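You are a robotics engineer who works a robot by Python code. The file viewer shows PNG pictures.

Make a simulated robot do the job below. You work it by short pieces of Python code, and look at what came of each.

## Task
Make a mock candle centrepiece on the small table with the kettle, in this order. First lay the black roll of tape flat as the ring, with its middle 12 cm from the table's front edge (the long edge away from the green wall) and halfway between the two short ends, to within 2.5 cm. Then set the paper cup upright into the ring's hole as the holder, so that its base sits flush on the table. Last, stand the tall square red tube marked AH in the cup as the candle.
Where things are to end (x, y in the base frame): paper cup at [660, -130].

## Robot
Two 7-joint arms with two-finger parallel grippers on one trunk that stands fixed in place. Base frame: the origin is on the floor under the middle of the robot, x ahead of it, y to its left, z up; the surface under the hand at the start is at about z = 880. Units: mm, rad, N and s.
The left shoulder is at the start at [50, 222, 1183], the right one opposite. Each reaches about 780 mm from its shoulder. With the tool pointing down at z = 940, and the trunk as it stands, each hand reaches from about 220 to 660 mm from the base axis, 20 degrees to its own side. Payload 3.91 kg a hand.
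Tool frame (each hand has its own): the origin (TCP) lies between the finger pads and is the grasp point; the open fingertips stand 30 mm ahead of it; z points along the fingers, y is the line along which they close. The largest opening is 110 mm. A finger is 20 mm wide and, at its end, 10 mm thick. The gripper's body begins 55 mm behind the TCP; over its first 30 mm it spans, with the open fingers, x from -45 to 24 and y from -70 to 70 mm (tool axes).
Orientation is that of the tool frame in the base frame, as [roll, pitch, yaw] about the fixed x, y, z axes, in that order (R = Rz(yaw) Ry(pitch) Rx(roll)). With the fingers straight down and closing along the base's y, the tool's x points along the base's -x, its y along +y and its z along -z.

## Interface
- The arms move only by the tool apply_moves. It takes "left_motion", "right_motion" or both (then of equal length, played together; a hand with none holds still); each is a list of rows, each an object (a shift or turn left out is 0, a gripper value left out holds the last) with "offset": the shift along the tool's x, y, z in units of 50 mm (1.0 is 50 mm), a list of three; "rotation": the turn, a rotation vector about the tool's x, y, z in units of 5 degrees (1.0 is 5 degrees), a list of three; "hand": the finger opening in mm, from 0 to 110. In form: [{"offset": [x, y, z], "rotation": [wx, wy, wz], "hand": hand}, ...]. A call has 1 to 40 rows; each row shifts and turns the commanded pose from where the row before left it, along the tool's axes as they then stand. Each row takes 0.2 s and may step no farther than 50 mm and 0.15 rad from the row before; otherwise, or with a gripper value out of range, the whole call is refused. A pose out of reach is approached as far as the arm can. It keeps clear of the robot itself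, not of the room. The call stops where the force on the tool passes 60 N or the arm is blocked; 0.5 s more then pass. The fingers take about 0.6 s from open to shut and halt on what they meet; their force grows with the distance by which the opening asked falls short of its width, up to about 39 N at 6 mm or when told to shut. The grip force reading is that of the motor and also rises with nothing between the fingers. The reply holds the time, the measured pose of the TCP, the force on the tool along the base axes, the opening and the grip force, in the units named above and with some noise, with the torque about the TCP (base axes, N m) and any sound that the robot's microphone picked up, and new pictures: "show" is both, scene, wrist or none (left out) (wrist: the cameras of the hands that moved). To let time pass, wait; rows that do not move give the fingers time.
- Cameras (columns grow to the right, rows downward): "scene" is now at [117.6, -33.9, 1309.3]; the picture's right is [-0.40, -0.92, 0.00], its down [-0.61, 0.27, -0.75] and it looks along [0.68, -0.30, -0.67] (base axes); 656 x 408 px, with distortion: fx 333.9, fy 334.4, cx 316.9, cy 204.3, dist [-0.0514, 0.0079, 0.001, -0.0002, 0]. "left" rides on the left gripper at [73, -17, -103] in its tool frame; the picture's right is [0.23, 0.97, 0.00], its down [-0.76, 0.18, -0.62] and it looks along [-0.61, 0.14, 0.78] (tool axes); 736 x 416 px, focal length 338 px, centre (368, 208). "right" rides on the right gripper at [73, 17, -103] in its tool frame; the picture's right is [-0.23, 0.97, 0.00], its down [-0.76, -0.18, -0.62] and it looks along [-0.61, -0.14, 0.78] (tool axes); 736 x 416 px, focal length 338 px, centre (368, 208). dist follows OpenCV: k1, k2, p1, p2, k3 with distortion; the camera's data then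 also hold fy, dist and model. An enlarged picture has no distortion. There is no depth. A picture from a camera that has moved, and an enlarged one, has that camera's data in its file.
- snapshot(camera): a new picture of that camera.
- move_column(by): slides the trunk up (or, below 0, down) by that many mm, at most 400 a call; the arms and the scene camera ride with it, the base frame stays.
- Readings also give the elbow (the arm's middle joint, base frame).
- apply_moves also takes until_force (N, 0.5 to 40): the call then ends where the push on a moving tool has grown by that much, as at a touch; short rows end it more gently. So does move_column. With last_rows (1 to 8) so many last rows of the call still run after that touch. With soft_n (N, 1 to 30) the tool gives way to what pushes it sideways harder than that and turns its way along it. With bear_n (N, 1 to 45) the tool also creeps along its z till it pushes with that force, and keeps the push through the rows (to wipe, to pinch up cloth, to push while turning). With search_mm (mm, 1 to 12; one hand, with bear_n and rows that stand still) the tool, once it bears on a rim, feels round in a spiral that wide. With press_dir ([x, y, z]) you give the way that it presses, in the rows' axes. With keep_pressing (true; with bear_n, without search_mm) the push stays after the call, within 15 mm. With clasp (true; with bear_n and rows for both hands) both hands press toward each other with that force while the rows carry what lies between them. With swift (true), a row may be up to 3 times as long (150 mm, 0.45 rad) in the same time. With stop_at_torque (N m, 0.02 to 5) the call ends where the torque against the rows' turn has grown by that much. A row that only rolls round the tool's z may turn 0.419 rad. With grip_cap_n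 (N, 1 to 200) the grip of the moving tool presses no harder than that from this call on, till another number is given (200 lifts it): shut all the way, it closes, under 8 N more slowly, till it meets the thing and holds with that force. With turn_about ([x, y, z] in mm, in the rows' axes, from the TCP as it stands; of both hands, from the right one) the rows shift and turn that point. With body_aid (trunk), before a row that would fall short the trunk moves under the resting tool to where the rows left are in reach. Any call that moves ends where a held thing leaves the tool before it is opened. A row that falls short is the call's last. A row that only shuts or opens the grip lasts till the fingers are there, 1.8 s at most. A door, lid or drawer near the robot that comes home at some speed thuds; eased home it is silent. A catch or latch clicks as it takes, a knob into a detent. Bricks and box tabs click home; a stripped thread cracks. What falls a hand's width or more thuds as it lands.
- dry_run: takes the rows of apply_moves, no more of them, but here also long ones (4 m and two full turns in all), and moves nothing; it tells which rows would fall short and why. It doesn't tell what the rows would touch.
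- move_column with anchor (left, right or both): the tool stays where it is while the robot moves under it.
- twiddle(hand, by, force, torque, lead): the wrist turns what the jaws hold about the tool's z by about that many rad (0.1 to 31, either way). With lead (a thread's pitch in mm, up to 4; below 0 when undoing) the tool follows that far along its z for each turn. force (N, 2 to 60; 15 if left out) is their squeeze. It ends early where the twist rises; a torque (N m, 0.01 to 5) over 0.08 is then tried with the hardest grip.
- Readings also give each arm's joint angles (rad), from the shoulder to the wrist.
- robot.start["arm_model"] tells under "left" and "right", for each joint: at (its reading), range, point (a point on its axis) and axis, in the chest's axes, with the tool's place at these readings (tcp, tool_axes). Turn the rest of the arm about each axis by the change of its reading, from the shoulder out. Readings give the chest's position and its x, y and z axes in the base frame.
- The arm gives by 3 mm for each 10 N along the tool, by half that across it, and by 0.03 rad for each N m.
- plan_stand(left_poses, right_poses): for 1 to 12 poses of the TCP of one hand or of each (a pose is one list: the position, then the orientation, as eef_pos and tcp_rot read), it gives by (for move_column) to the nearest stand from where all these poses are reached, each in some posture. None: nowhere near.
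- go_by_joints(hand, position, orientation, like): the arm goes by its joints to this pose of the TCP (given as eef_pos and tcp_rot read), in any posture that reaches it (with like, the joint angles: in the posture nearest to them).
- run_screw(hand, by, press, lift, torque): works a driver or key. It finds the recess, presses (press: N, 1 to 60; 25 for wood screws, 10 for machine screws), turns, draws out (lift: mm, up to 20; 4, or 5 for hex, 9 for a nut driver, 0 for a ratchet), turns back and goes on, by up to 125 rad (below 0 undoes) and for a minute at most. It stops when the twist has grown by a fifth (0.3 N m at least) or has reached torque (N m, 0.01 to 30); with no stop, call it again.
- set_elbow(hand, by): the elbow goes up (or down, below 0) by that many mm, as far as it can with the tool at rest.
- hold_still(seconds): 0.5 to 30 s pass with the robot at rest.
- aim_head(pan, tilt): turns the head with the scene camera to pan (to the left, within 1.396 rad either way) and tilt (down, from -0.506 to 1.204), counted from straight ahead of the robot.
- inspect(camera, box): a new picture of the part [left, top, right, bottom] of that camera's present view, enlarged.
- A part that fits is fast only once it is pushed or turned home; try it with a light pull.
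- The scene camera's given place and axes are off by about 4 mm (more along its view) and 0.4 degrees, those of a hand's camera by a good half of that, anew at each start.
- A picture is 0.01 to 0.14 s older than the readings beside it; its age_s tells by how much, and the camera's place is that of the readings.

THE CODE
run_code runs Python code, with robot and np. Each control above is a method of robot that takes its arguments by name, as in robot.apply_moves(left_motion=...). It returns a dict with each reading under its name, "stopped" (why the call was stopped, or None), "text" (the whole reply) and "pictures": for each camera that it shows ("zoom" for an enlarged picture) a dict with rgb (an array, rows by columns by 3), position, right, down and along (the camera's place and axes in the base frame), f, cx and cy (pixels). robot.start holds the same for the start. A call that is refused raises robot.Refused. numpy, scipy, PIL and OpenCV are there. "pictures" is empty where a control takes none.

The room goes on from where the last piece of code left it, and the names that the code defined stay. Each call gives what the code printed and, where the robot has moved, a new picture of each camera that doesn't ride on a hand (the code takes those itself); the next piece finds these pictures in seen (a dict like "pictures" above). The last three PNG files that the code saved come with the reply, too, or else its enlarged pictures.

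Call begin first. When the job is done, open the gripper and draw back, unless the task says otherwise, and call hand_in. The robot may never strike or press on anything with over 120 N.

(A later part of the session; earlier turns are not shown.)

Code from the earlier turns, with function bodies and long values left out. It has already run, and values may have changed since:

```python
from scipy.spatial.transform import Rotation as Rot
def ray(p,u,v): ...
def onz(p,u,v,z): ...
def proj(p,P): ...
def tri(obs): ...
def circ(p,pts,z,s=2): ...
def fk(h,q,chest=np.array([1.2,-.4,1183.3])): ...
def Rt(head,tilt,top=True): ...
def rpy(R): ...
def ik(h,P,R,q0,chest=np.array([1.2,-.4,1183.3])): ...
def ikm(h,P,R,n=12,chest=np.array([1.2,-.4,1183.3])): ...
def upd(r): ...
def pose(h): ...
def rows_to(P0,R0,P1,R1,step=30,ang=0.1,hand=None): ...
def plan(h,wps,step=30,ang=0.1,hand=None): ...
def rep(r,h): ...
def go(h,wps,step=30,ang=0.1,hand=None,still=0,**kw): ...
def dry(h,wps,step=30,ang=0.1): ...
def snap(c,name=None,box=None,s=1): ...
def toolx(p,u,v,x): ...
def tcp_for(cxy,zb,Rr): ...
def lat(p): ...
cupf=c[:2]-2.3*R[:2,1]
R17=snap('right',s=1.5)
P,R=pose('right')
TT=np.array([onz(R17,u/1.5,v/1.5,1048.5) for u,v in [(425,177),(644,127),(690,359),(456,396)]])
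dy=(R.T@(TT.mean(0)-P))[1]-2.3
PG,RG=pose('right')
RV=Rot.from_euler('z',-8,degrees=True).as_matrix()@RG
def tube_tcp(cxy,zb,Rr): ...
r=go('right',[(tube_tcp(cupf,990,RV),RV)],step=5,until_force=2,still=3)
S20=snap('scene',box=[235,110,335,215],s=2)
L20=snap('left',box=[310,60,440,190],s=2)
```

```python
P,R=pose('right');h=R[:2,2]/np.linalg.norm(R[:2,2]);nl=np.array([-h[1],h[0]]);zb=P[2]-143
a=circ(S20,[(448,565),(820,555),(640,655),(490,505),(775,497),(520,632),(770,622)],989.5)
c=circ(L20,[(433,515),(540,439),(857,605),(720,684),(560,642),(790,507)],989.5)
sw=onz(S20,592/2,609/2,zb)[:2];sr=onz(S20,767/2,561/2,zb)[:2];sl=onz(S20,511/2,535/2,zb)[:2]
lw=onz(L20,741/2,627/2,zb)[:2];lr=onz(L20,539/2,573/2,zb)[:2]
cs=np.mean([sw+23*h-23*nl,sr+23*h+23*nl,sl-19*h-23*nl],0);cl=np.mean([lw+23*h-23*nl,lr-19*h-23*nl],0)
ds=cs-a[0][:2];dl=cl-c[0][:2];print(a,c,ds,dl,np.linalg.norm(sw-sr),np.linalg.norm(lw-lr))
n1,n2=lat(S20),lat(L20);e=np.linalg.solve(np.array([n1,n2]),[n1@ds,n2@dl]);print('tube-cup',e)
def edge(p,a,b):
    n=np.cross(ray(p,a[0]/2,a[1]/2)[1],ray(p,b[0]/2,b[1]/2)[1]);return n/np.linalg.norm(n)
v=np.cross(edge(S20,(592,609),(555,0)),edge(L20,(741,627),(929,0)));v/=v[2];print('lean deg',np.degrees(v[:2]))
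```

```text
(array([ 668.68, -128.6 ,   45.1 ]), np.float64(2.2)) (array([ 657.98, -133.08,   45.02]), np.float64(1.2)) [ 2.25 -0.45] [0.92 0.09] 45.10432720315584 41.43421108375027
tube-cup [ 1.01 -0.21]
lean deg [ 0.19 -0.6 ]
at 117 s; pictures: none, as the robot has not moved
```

```python
XY=[657.0,-130.2]
r=go('right',[(XY+[1068],RV)],step=5,until_force=2,still=3)
if not r['stopped']:
    r=go('right',[(XY+[1024],RV)],step=1.5,until_force=2.5)
r=upd(robot.hold_still(seconds=0.8));rep(r,'right');print(r['right_mean force'],'foot z',r['right_eef_pos'][2]-143)
S21=snap('scene',box=[235,130,335,250],s=2);L21=snap('left',box=[280,70,480,240],s=2);R21=snap('right',s=1.5)
```

```text
right stop: stopped in row 15 (right hand): the force on the tool changed by as much as was asked; the commanded pose now lies on the row's line, as far along as the tool got P [ 658.5 -131.1 1072.3] head 15.2 tilt 45.4 ylev 0.0 F [-0.1, -0.1, -3.1] M [-0.01, 0.0, -0.03] w 46.0 gf 15.8 elbow [306.2, -350.9, 1213.9] q [1.902, 0.515, -1.868, 1.33, -1.733, 0.848, 0.689] chest 1132.3
right stop: None P [ 658.7 -131.2 1072.6] head 15.2 tilt 45.4 ylev 0.0 F [-0.4, -0.1, -3.2] M [0.01, 0.01, -0.01] w 46.0 gf 15.7 elbow [306.2, -350.9, 1213.9] q [1.902, 0.515, -1.868, 1.33, -1.733, 0.848, 0.689] chest 1132.3
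[0.06, 0.03, -3.14] foot z 929.5999999999999
at 121 s; pictures: scene, scene.png, left.png, right.png
```

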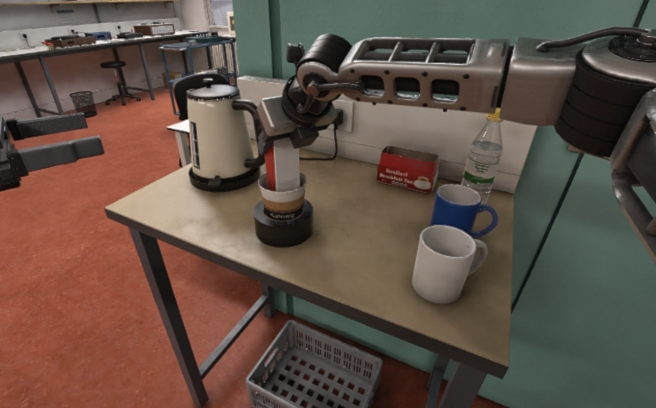

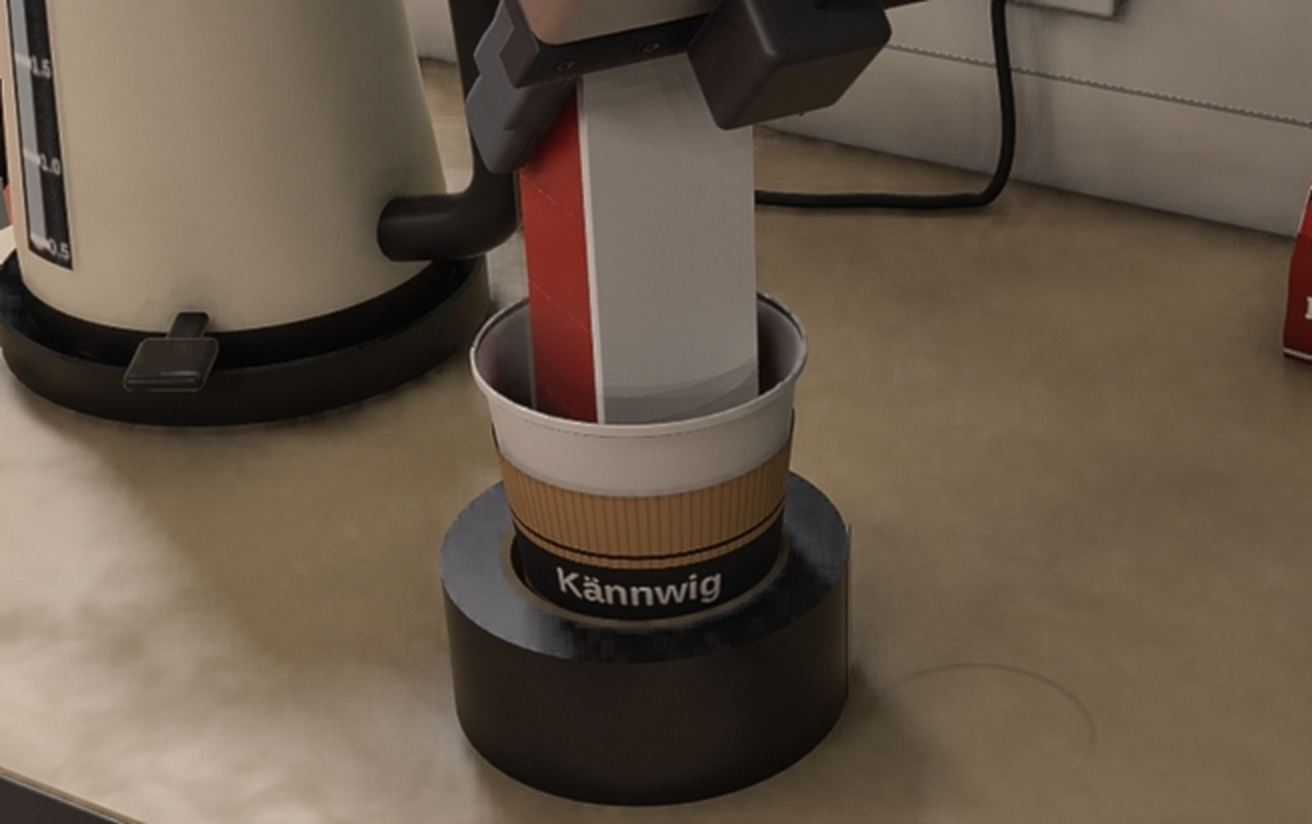

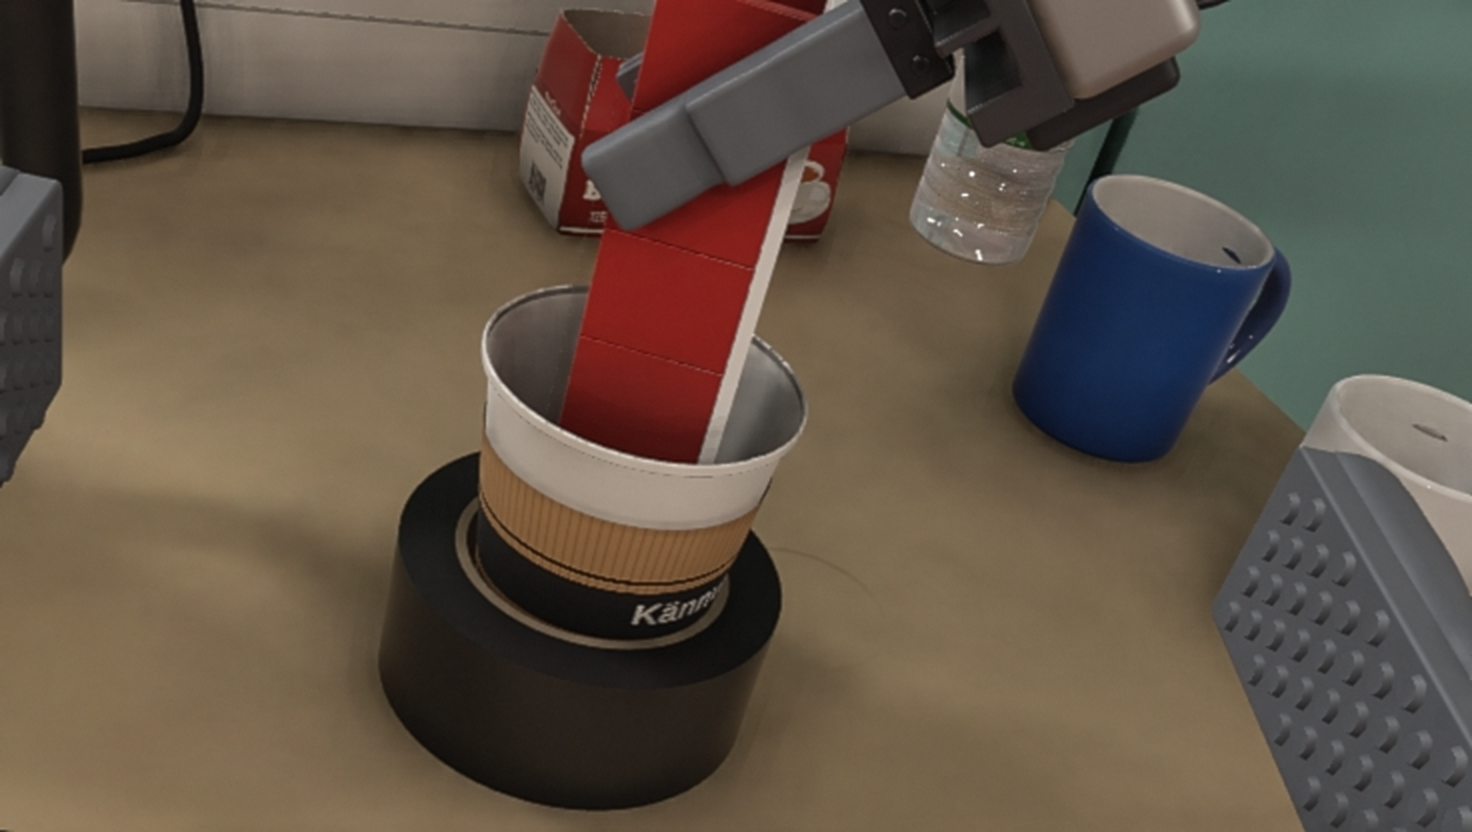

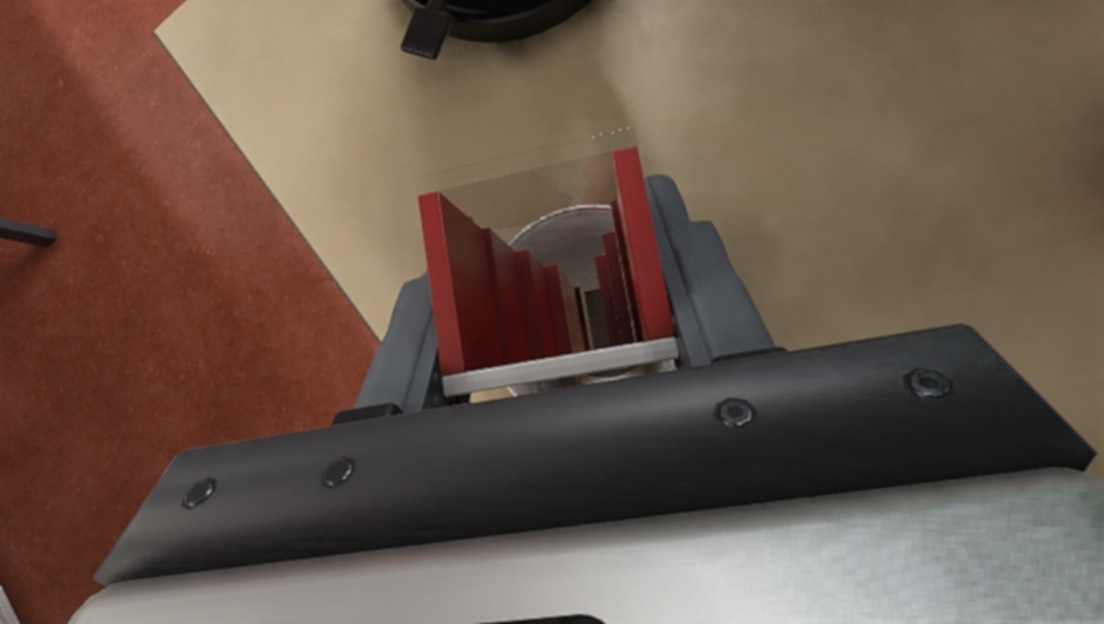

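```python
def offs(Sp,Lp,srim,lrim,sedges,ledges):
    P,R=pose('right');h=R[:2,2]/np.linalg.norm(R[:2,2]);nl=np.array([-h[1],h[0]])
    a=circ(Sp,srim,989.5)[0][:2];c=circ(Lp,lrim,989.5)[0][:2]
    n1,n2=lat(Sp),lat(Lp)
    def res(p,cen,e,corner):
        n=edge(p,*e);X=np.r_[cen+corner,989.5];d=n@(X-np.array(p['position']))
        return n[:2],-d
    A=[];b=[]
    for e,k in zip(sedges,[-23*h+23*nl,-23*h-23*nl,19*h+23*nl]):
        n,d=res(Sp,a,e,k);A.append(n);b.append(d)
    for e,k in zip(ledges,[-23*h+23*nl,19*h+23*nl]):
        n,d=res(Lp,c,e,k);A.append(n);b.append(d)
    x=np.linalg.lstsq(np.array(A),np.array(b),rcond=None)[0];return x,np.array(A)@x-b,a,c
print(offs(S21,L21,[(469,355),(808,345),(640,436),(510,305),(775,297),(530,414),(760,407)],[(482,347),(580,286),(807,415),(690,477),(560,438),(760,338)],
 [((606,420),(583,90)),((758,395),(753,140)),((537,405),(522,180))],[((716,460),(806,160)),((561,425),(604,235))]))
```

```text
(array([-0.29, -0.05]), array([-0.38,  0.2 ,  0.21,  0.14, -0.16]), array([ 669.16, -129.67]), array([ 656.98, -133.2 ]))
at 121 s; pictures: none, as the robot has not moved
```

```python
r=go('right',[([658.3,-130.8,1030],None)],step=1.5,until_force=3)
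r=upd(robot.hold_still(seconds=0.8));rep(r,'right');print(r['right_mean force'],'foot z',r['right_eef_pos'][2]-143)
S21=snap('scene',box=[235,130,335,250],s=2);L21=snap('left',box=[280,70,480,240],s=2);R21=snap('right',s=1.5)
```

```text
right stop: stopped in row 5 (right hand): the force on the tool changed by as much as was asked; the commanded pose now lies on the row's line, as far along as the tool got P [ 657.  -131.3 1068.5] head 15.3 tilt 45.4 ylev -0.0 F [-0.1, 0.0, -2.0] M [-0.02, -0.03, 0.01] w 46.0 gf 15.4 elbow [305.7, -353.6, 1216.2] q [1.897, 0.515, -1.868, 1.335, -1.74, 0.845, 0.696] chest 1132.2
right stop: None P [ 657.1 -131.1 1068.5] head 15.2 tilt 45.4 ylev 0.0 F [0.2, 0.4, -3.0] M [0.03, 0.0, -0.01] w 46.0 gf 15.4 elbow [305.7, -353.6, 1216.2] q [1.897, 0.515, -1.868, 1.333, -1.738, 0.846, 0.696] chest 1132.3
[0.2, 0.01, -2.11] foot z 925.5
at 123 s; pictures: scene, scene.png, left.png, right.png
```

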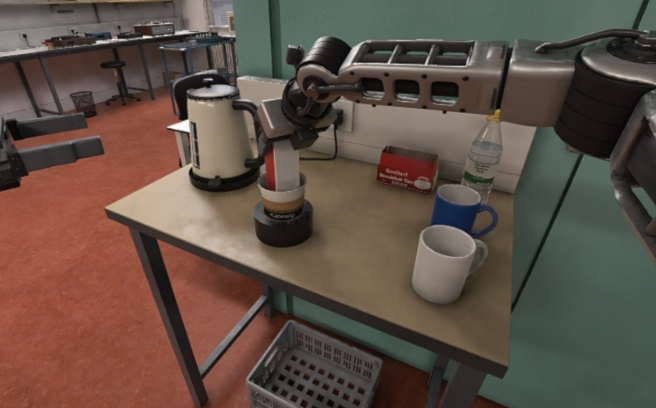

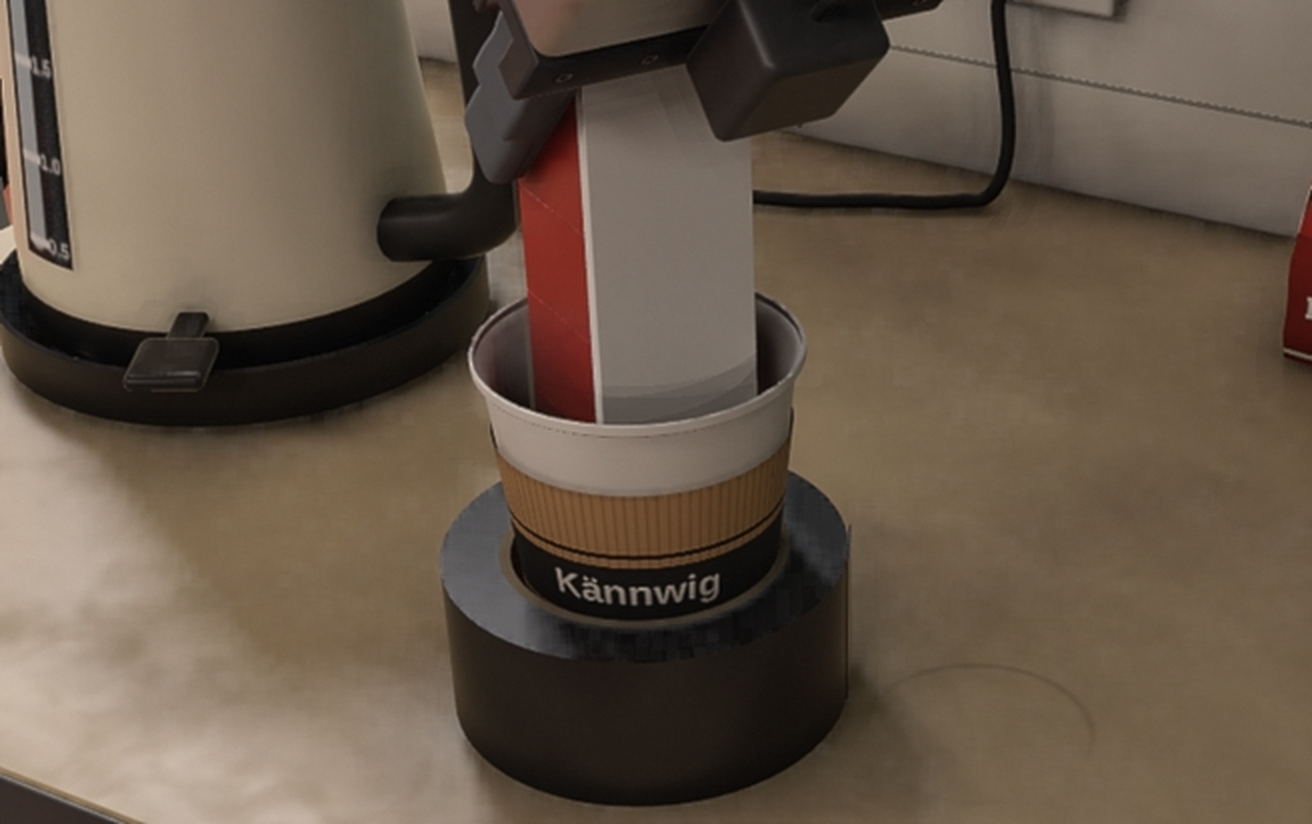

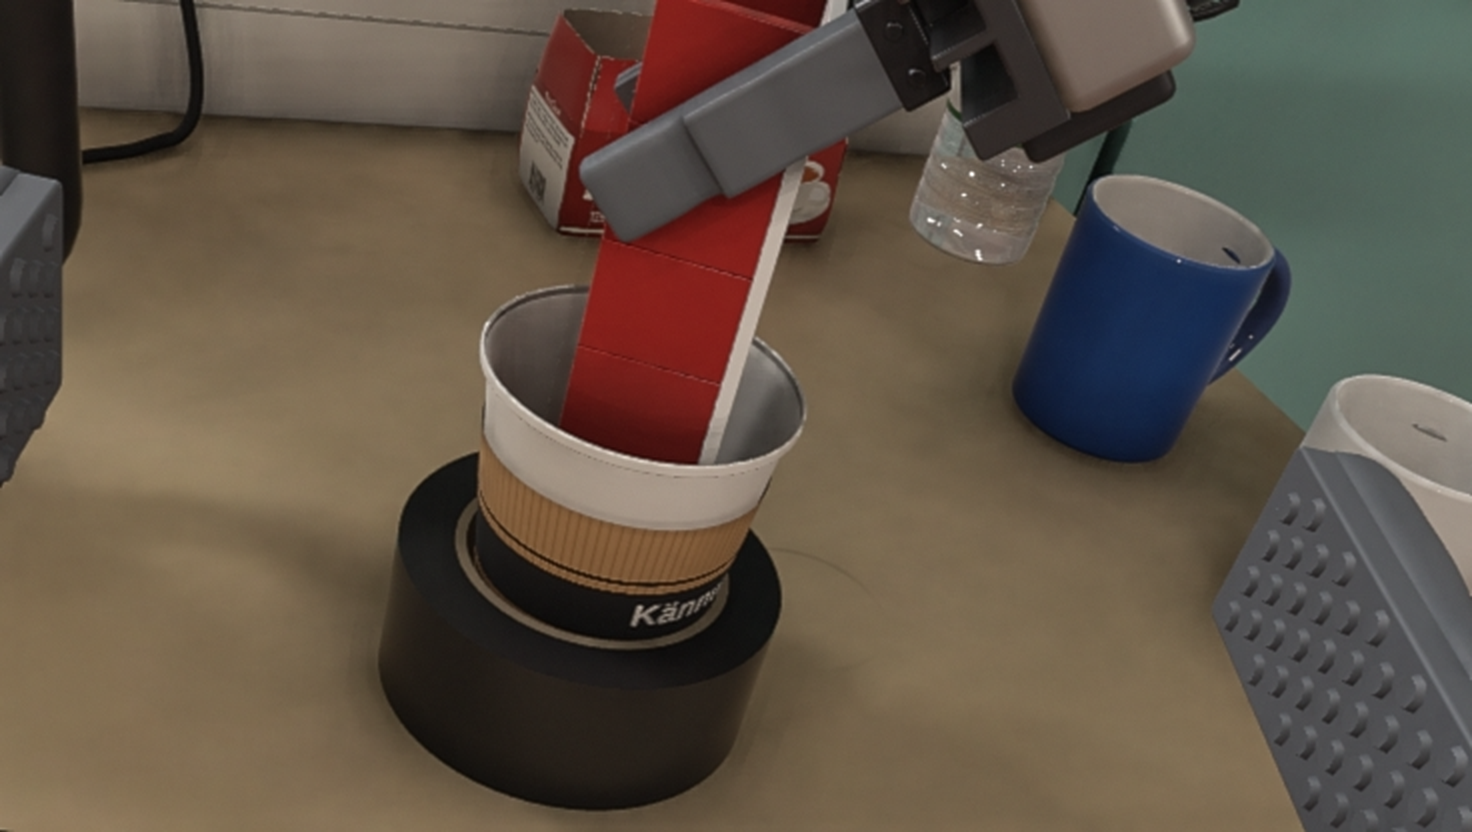

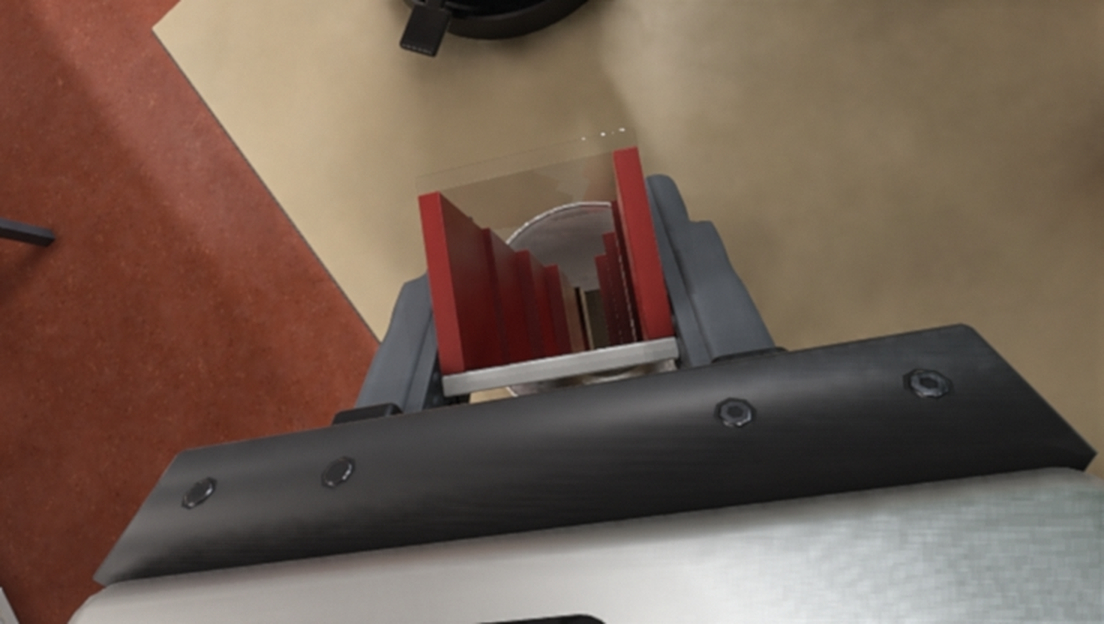

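```python
for i in range(8):
    P,R=pose('right')
    r=upd(robot.apply_moves(right_motion=[{'offset':(R.T@np.array([0,0,-0.7])/50).tolist()},{},{},{},{}]))
    print(r['right_eef_pos'],r['right_mean force'],r['right_moment'],r['stopped'])
    if r['right_mean force'][2]>0.2: break
S21=snap('scene',box=[235,130,335,250],s=2);L21=snap('left',box=[280,70,480,240],s=2)
```

```text
[656.9, -131.7, 1068.4] [-0.3, 0.74, -1.26] [0.07, -0.02, 0.01] None
[656.3, -130.4, 1068.6] [0.61, 0.8, 0.02] [0.07, -0.1, -0.03] None
[656.3, -130.3, 1068.5] [0.61, 0.39, 1.94] [-0.03, -0.08, 0.02] None
at 127 s; pictures: scene, scene.png, left.png
```

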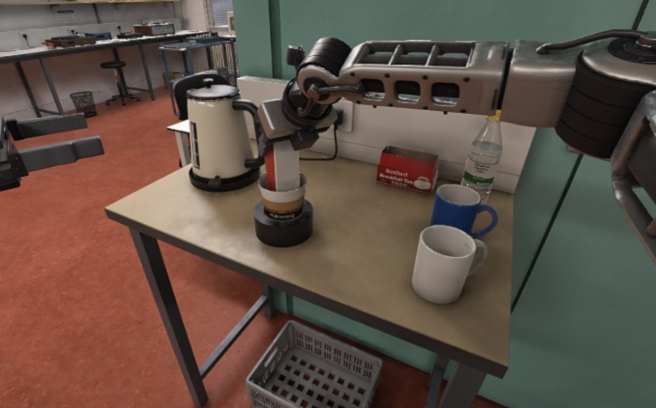

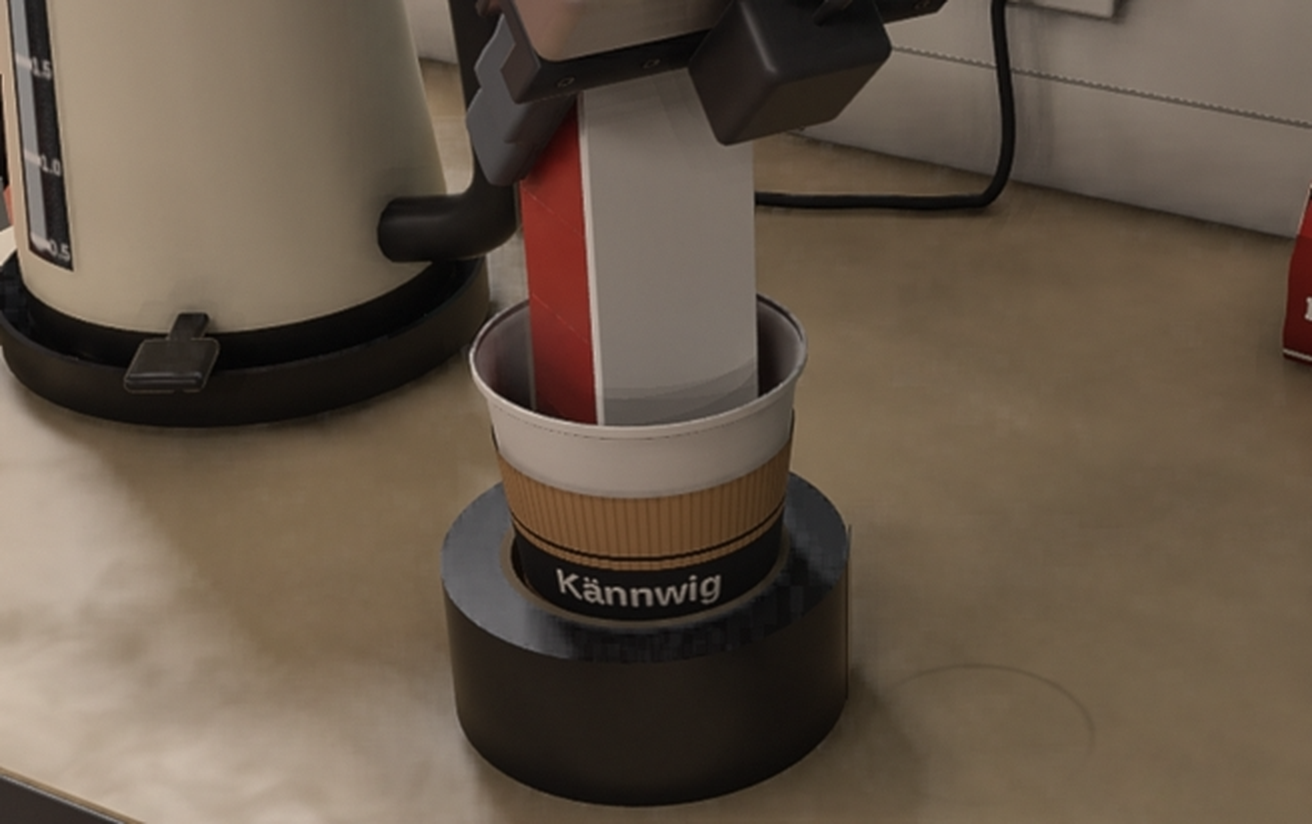

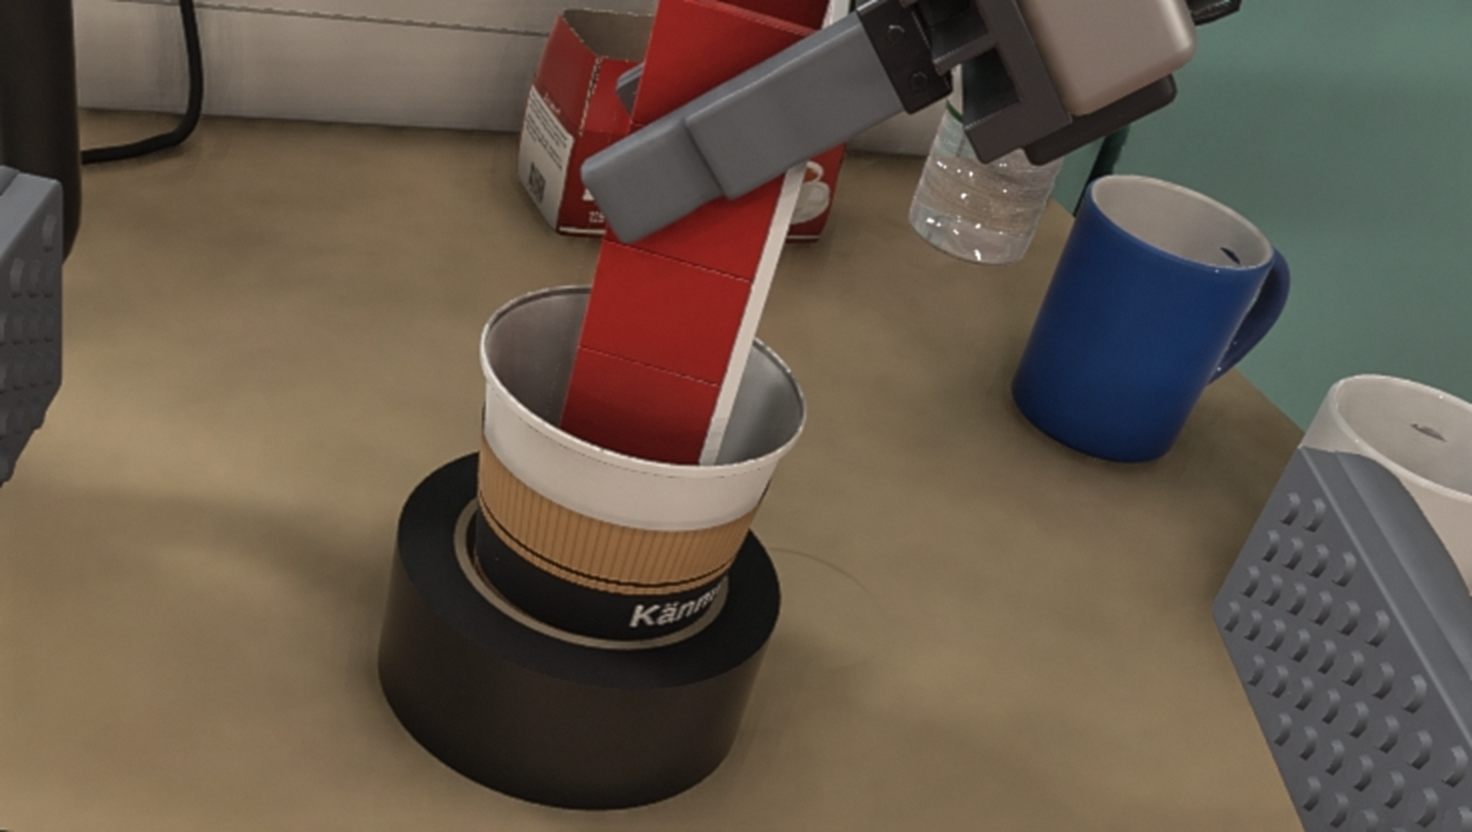

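```python
P,R=pose('right')
r=upd(robot.apply_moves(right_motion=[{'offset':(R.T@np.array([0,0,0.5])/50).tolist()},{},{},{}]));print(r['right_mean force'])
r=upd(robot.apply_moves(right_motion=[{'hand':44},{'hand':48},{'hand':52},{'hand':56},{},{},{}]));rep(r,'right')
r=upd(robot.hold_still(seconds=1.5));rep(r,'right')
S22=snap('scene',box=[235,130,335,250],s=2);L22=snap('left',box=[280,40,480,240],s=2);R22=snap('right',s=1.5)
```

```text
[0.65, -0.19, 2.73]
right stop: None P [ 655.9 -130.7 1068.5] head 15.3 tilt 45.5 ylev -0.0 F [-0.9, -0.4, -0.7] M [-0.02, 0.0, -0.03] w 56.0 gf 0.1 elbow [305.9, -352.8, 1212.7] q [1.897, 0.52, -1.866, 1.342, -1.745, 0.843, 0.702] chest 1132.3
right stop: None P [ 655.9 -130.6 1068.6] head 15.3 tilt 45.5 ylev -0.0 F [-0.1, -0.4, -0.4] M [-0.01, 0.04, -0.03] w 56.0 gf 0.0 elbow [305.9, -352.8, 1212.7] q [1.897, 0.52, -1.868, 1.342, -1.745, 0.843, 0.702] chest 1132.3
at 132 s; pictures: scene, scene.png, left.png, right.png
```

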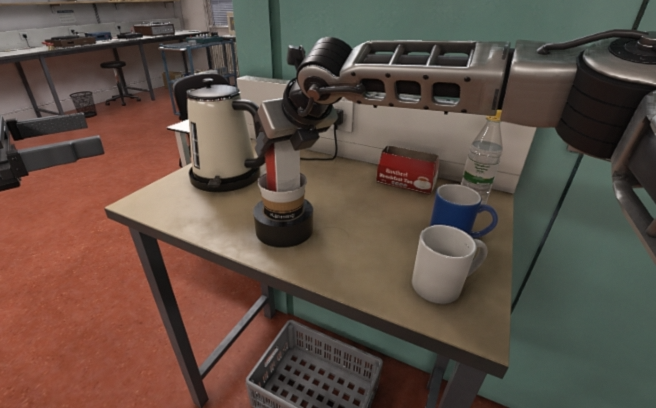

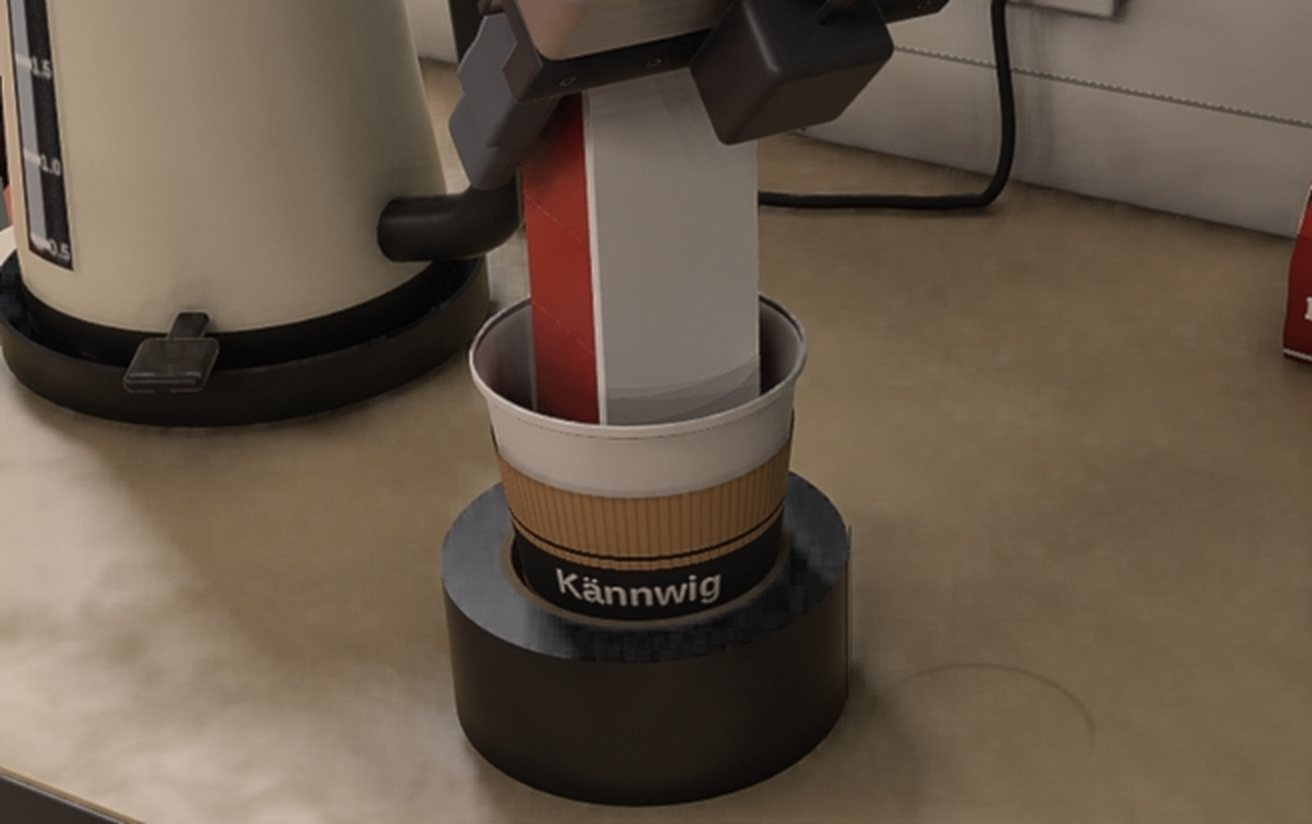

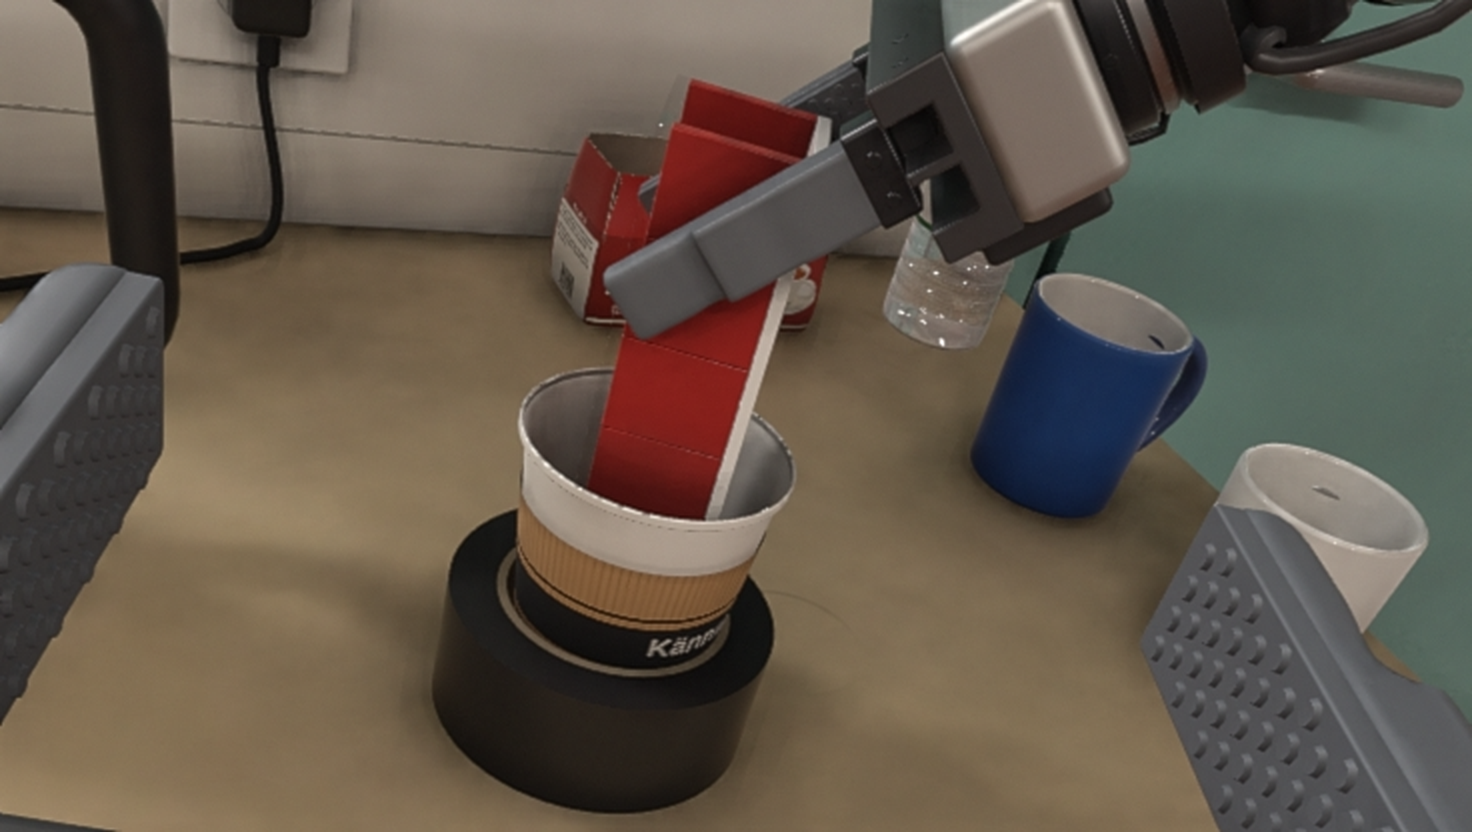

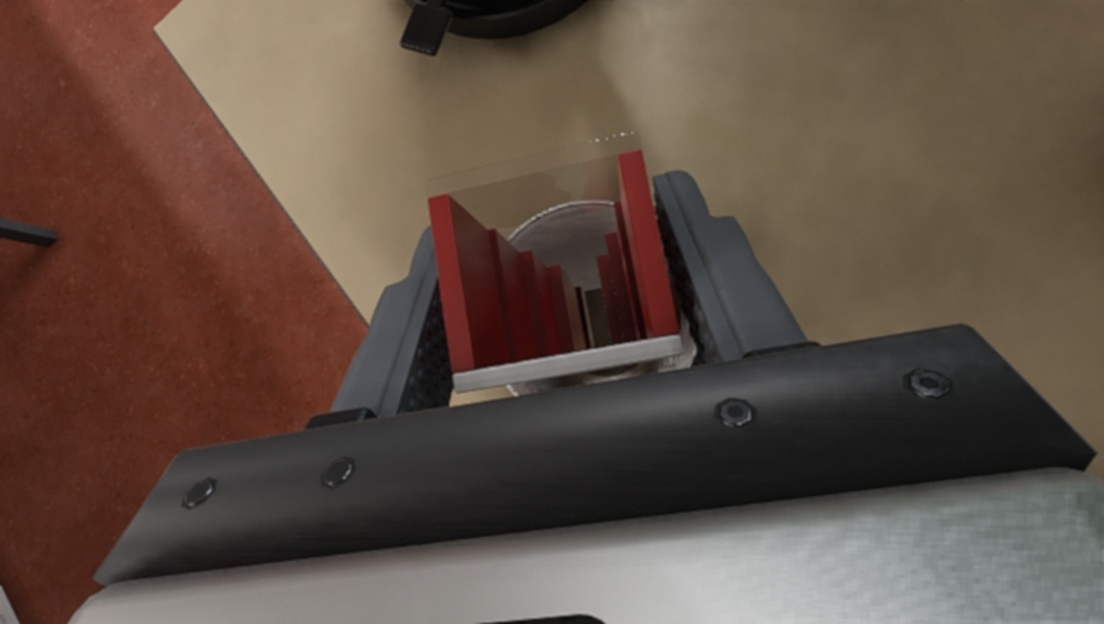

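```python
r=upd(robot.apply_moves(right_motion=[{'hand':70},{'hand':85},{'hand':100},{},{}]));rep(r,'right')
A1=snap('right','a1',box=[260,70,490,280],s=1.5)
r=upd(robot.hold_still(seconds=10));rep(r,'right')
A2=snap('right','a2',box=[260,70,490,280],s=1.5)
L23=snap('left',box=[280,40,480,240],s=2)
```

```text
right stop: None P [ 655.9 -130.6 1068.6] head 15.3 tilt 45.5 ylev -0.0 F [0.4, 0.2, 0.2] M [-0.02, 0.01, 0.0] w 100.0 gf 0.1 elbow [305.9, -352.8, 1212.7] q [1.897, 0.52, -1.866, 1.342, -1.745, 0.843, 0.702] chest 1132.3
right stop: None P [ 655.9 -130.6 1068.6] head 15.3 tilt 45.5 ylev -0.0 F [-0.1, 0.1, -0.9] M [0.03, -0.04, -0.01] w 100.0 gf 0.0 elbow [305.9, -352.8, 1212.7] q [1.897, 0.52, -1.866, 1.342, -1.745, 0.843, 0.702] chest 1132.3
at 143 s; pictures: scene, a1.png, a2.png, left.png
```

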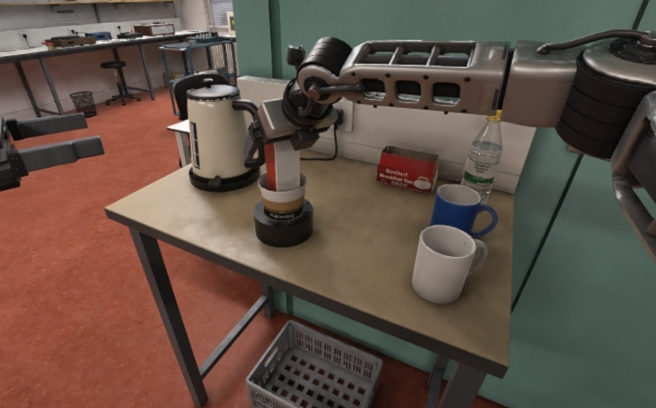

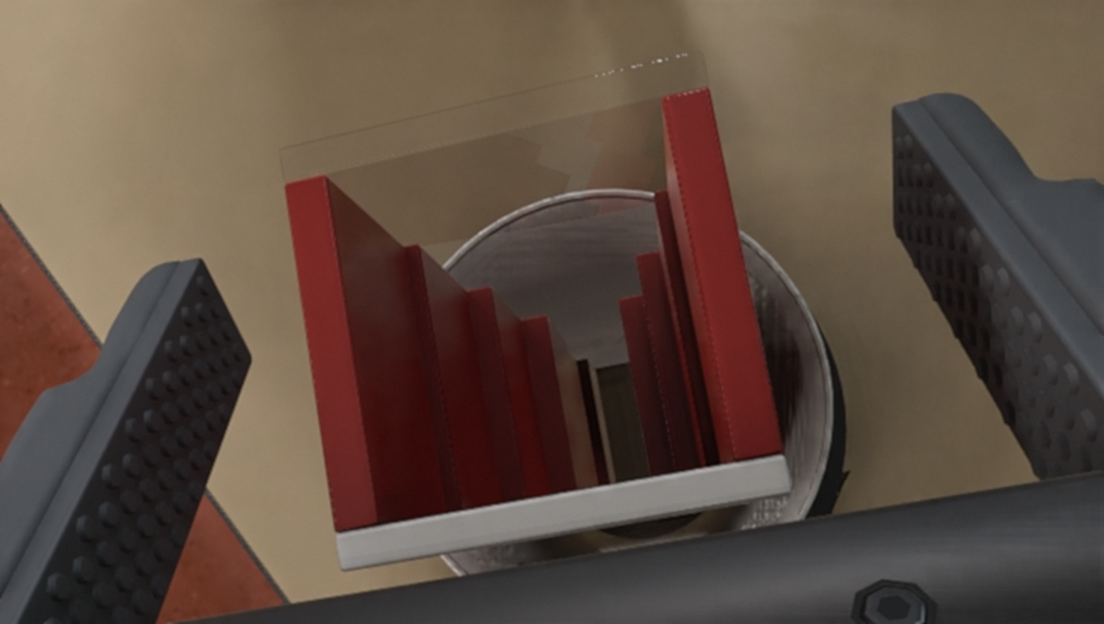

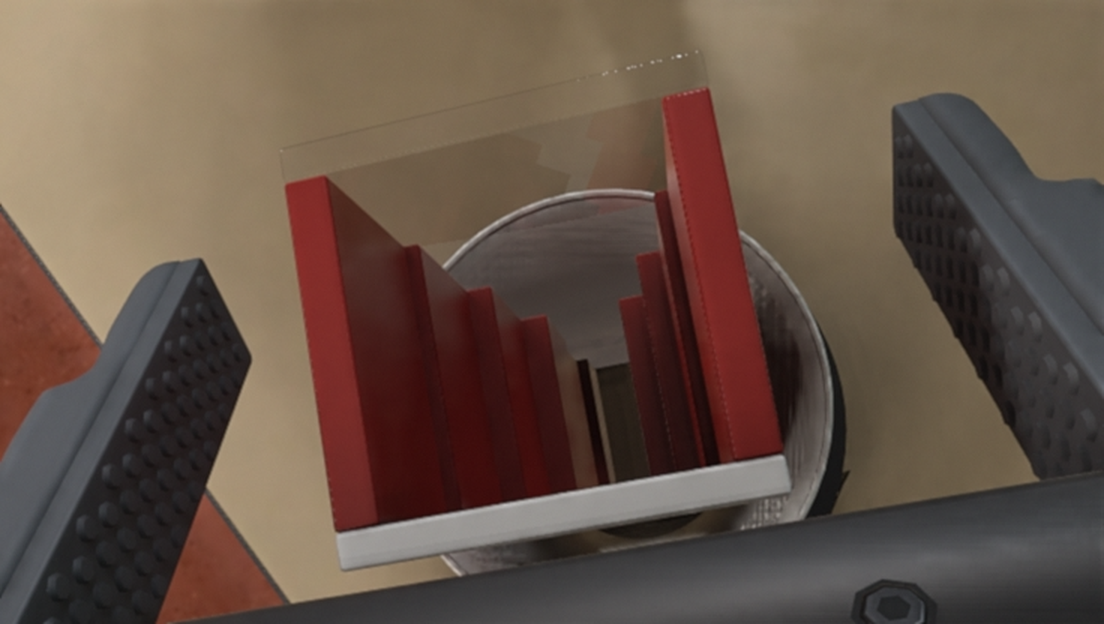

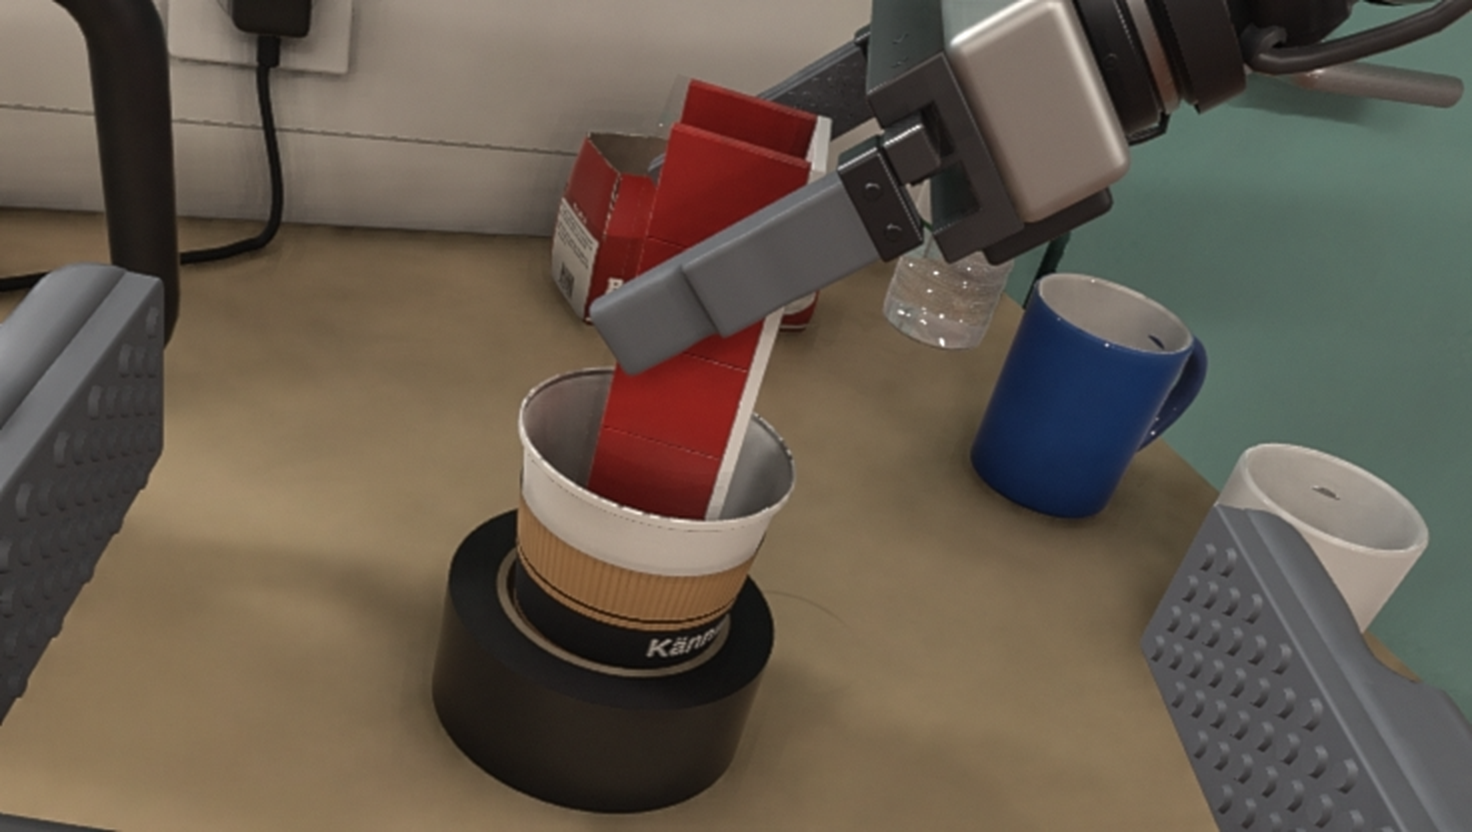

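```python
P,R=pose('right')
r=go('right',[(P-90*R[:,2],None)],step=10,hand=110)
r=go('right',[([500,-250,1220],Rt(15,52))],step=20,still=2)
r=upd(robot.hold_still(seconds=3))
RF=snap('right',s=1.5);LF=snap('left',box=[280,40,480,240],s=2);SF=snap('scene',box=[160,70,520,310],s=2)
```

```text
right stop: None P [ 595.3 -148.1 1130.6] head 15.5 tilt 45.5 ylev -0.1 F [-1.0, 0.4, -0.1] M [0.02, 0.0, -0.02] w 109.7 gf 0.2 elbow [269.1, -393.8, 1241.8] q [2.054, 0.682, -1.819, 1.602, -1.712, 0.995, 0.759] chest 1132.3
right stop: None P [ 502.3 -250.2 1219. ] head 15.1 tilt 51.7 ylev 0.1 F [-0.2, 0.1, 0.6] M [0.0, 0.02, 0.0] w 109.7 gf 0.1 elbow [165.0, -478.6, 1230.1] q [2.293, 1.096, -1.735, 1.894, -1.597, 1.155, 0.611] chest 1130.9
at 151 s; pictures: scene, right.png, left.png, scene.png
```

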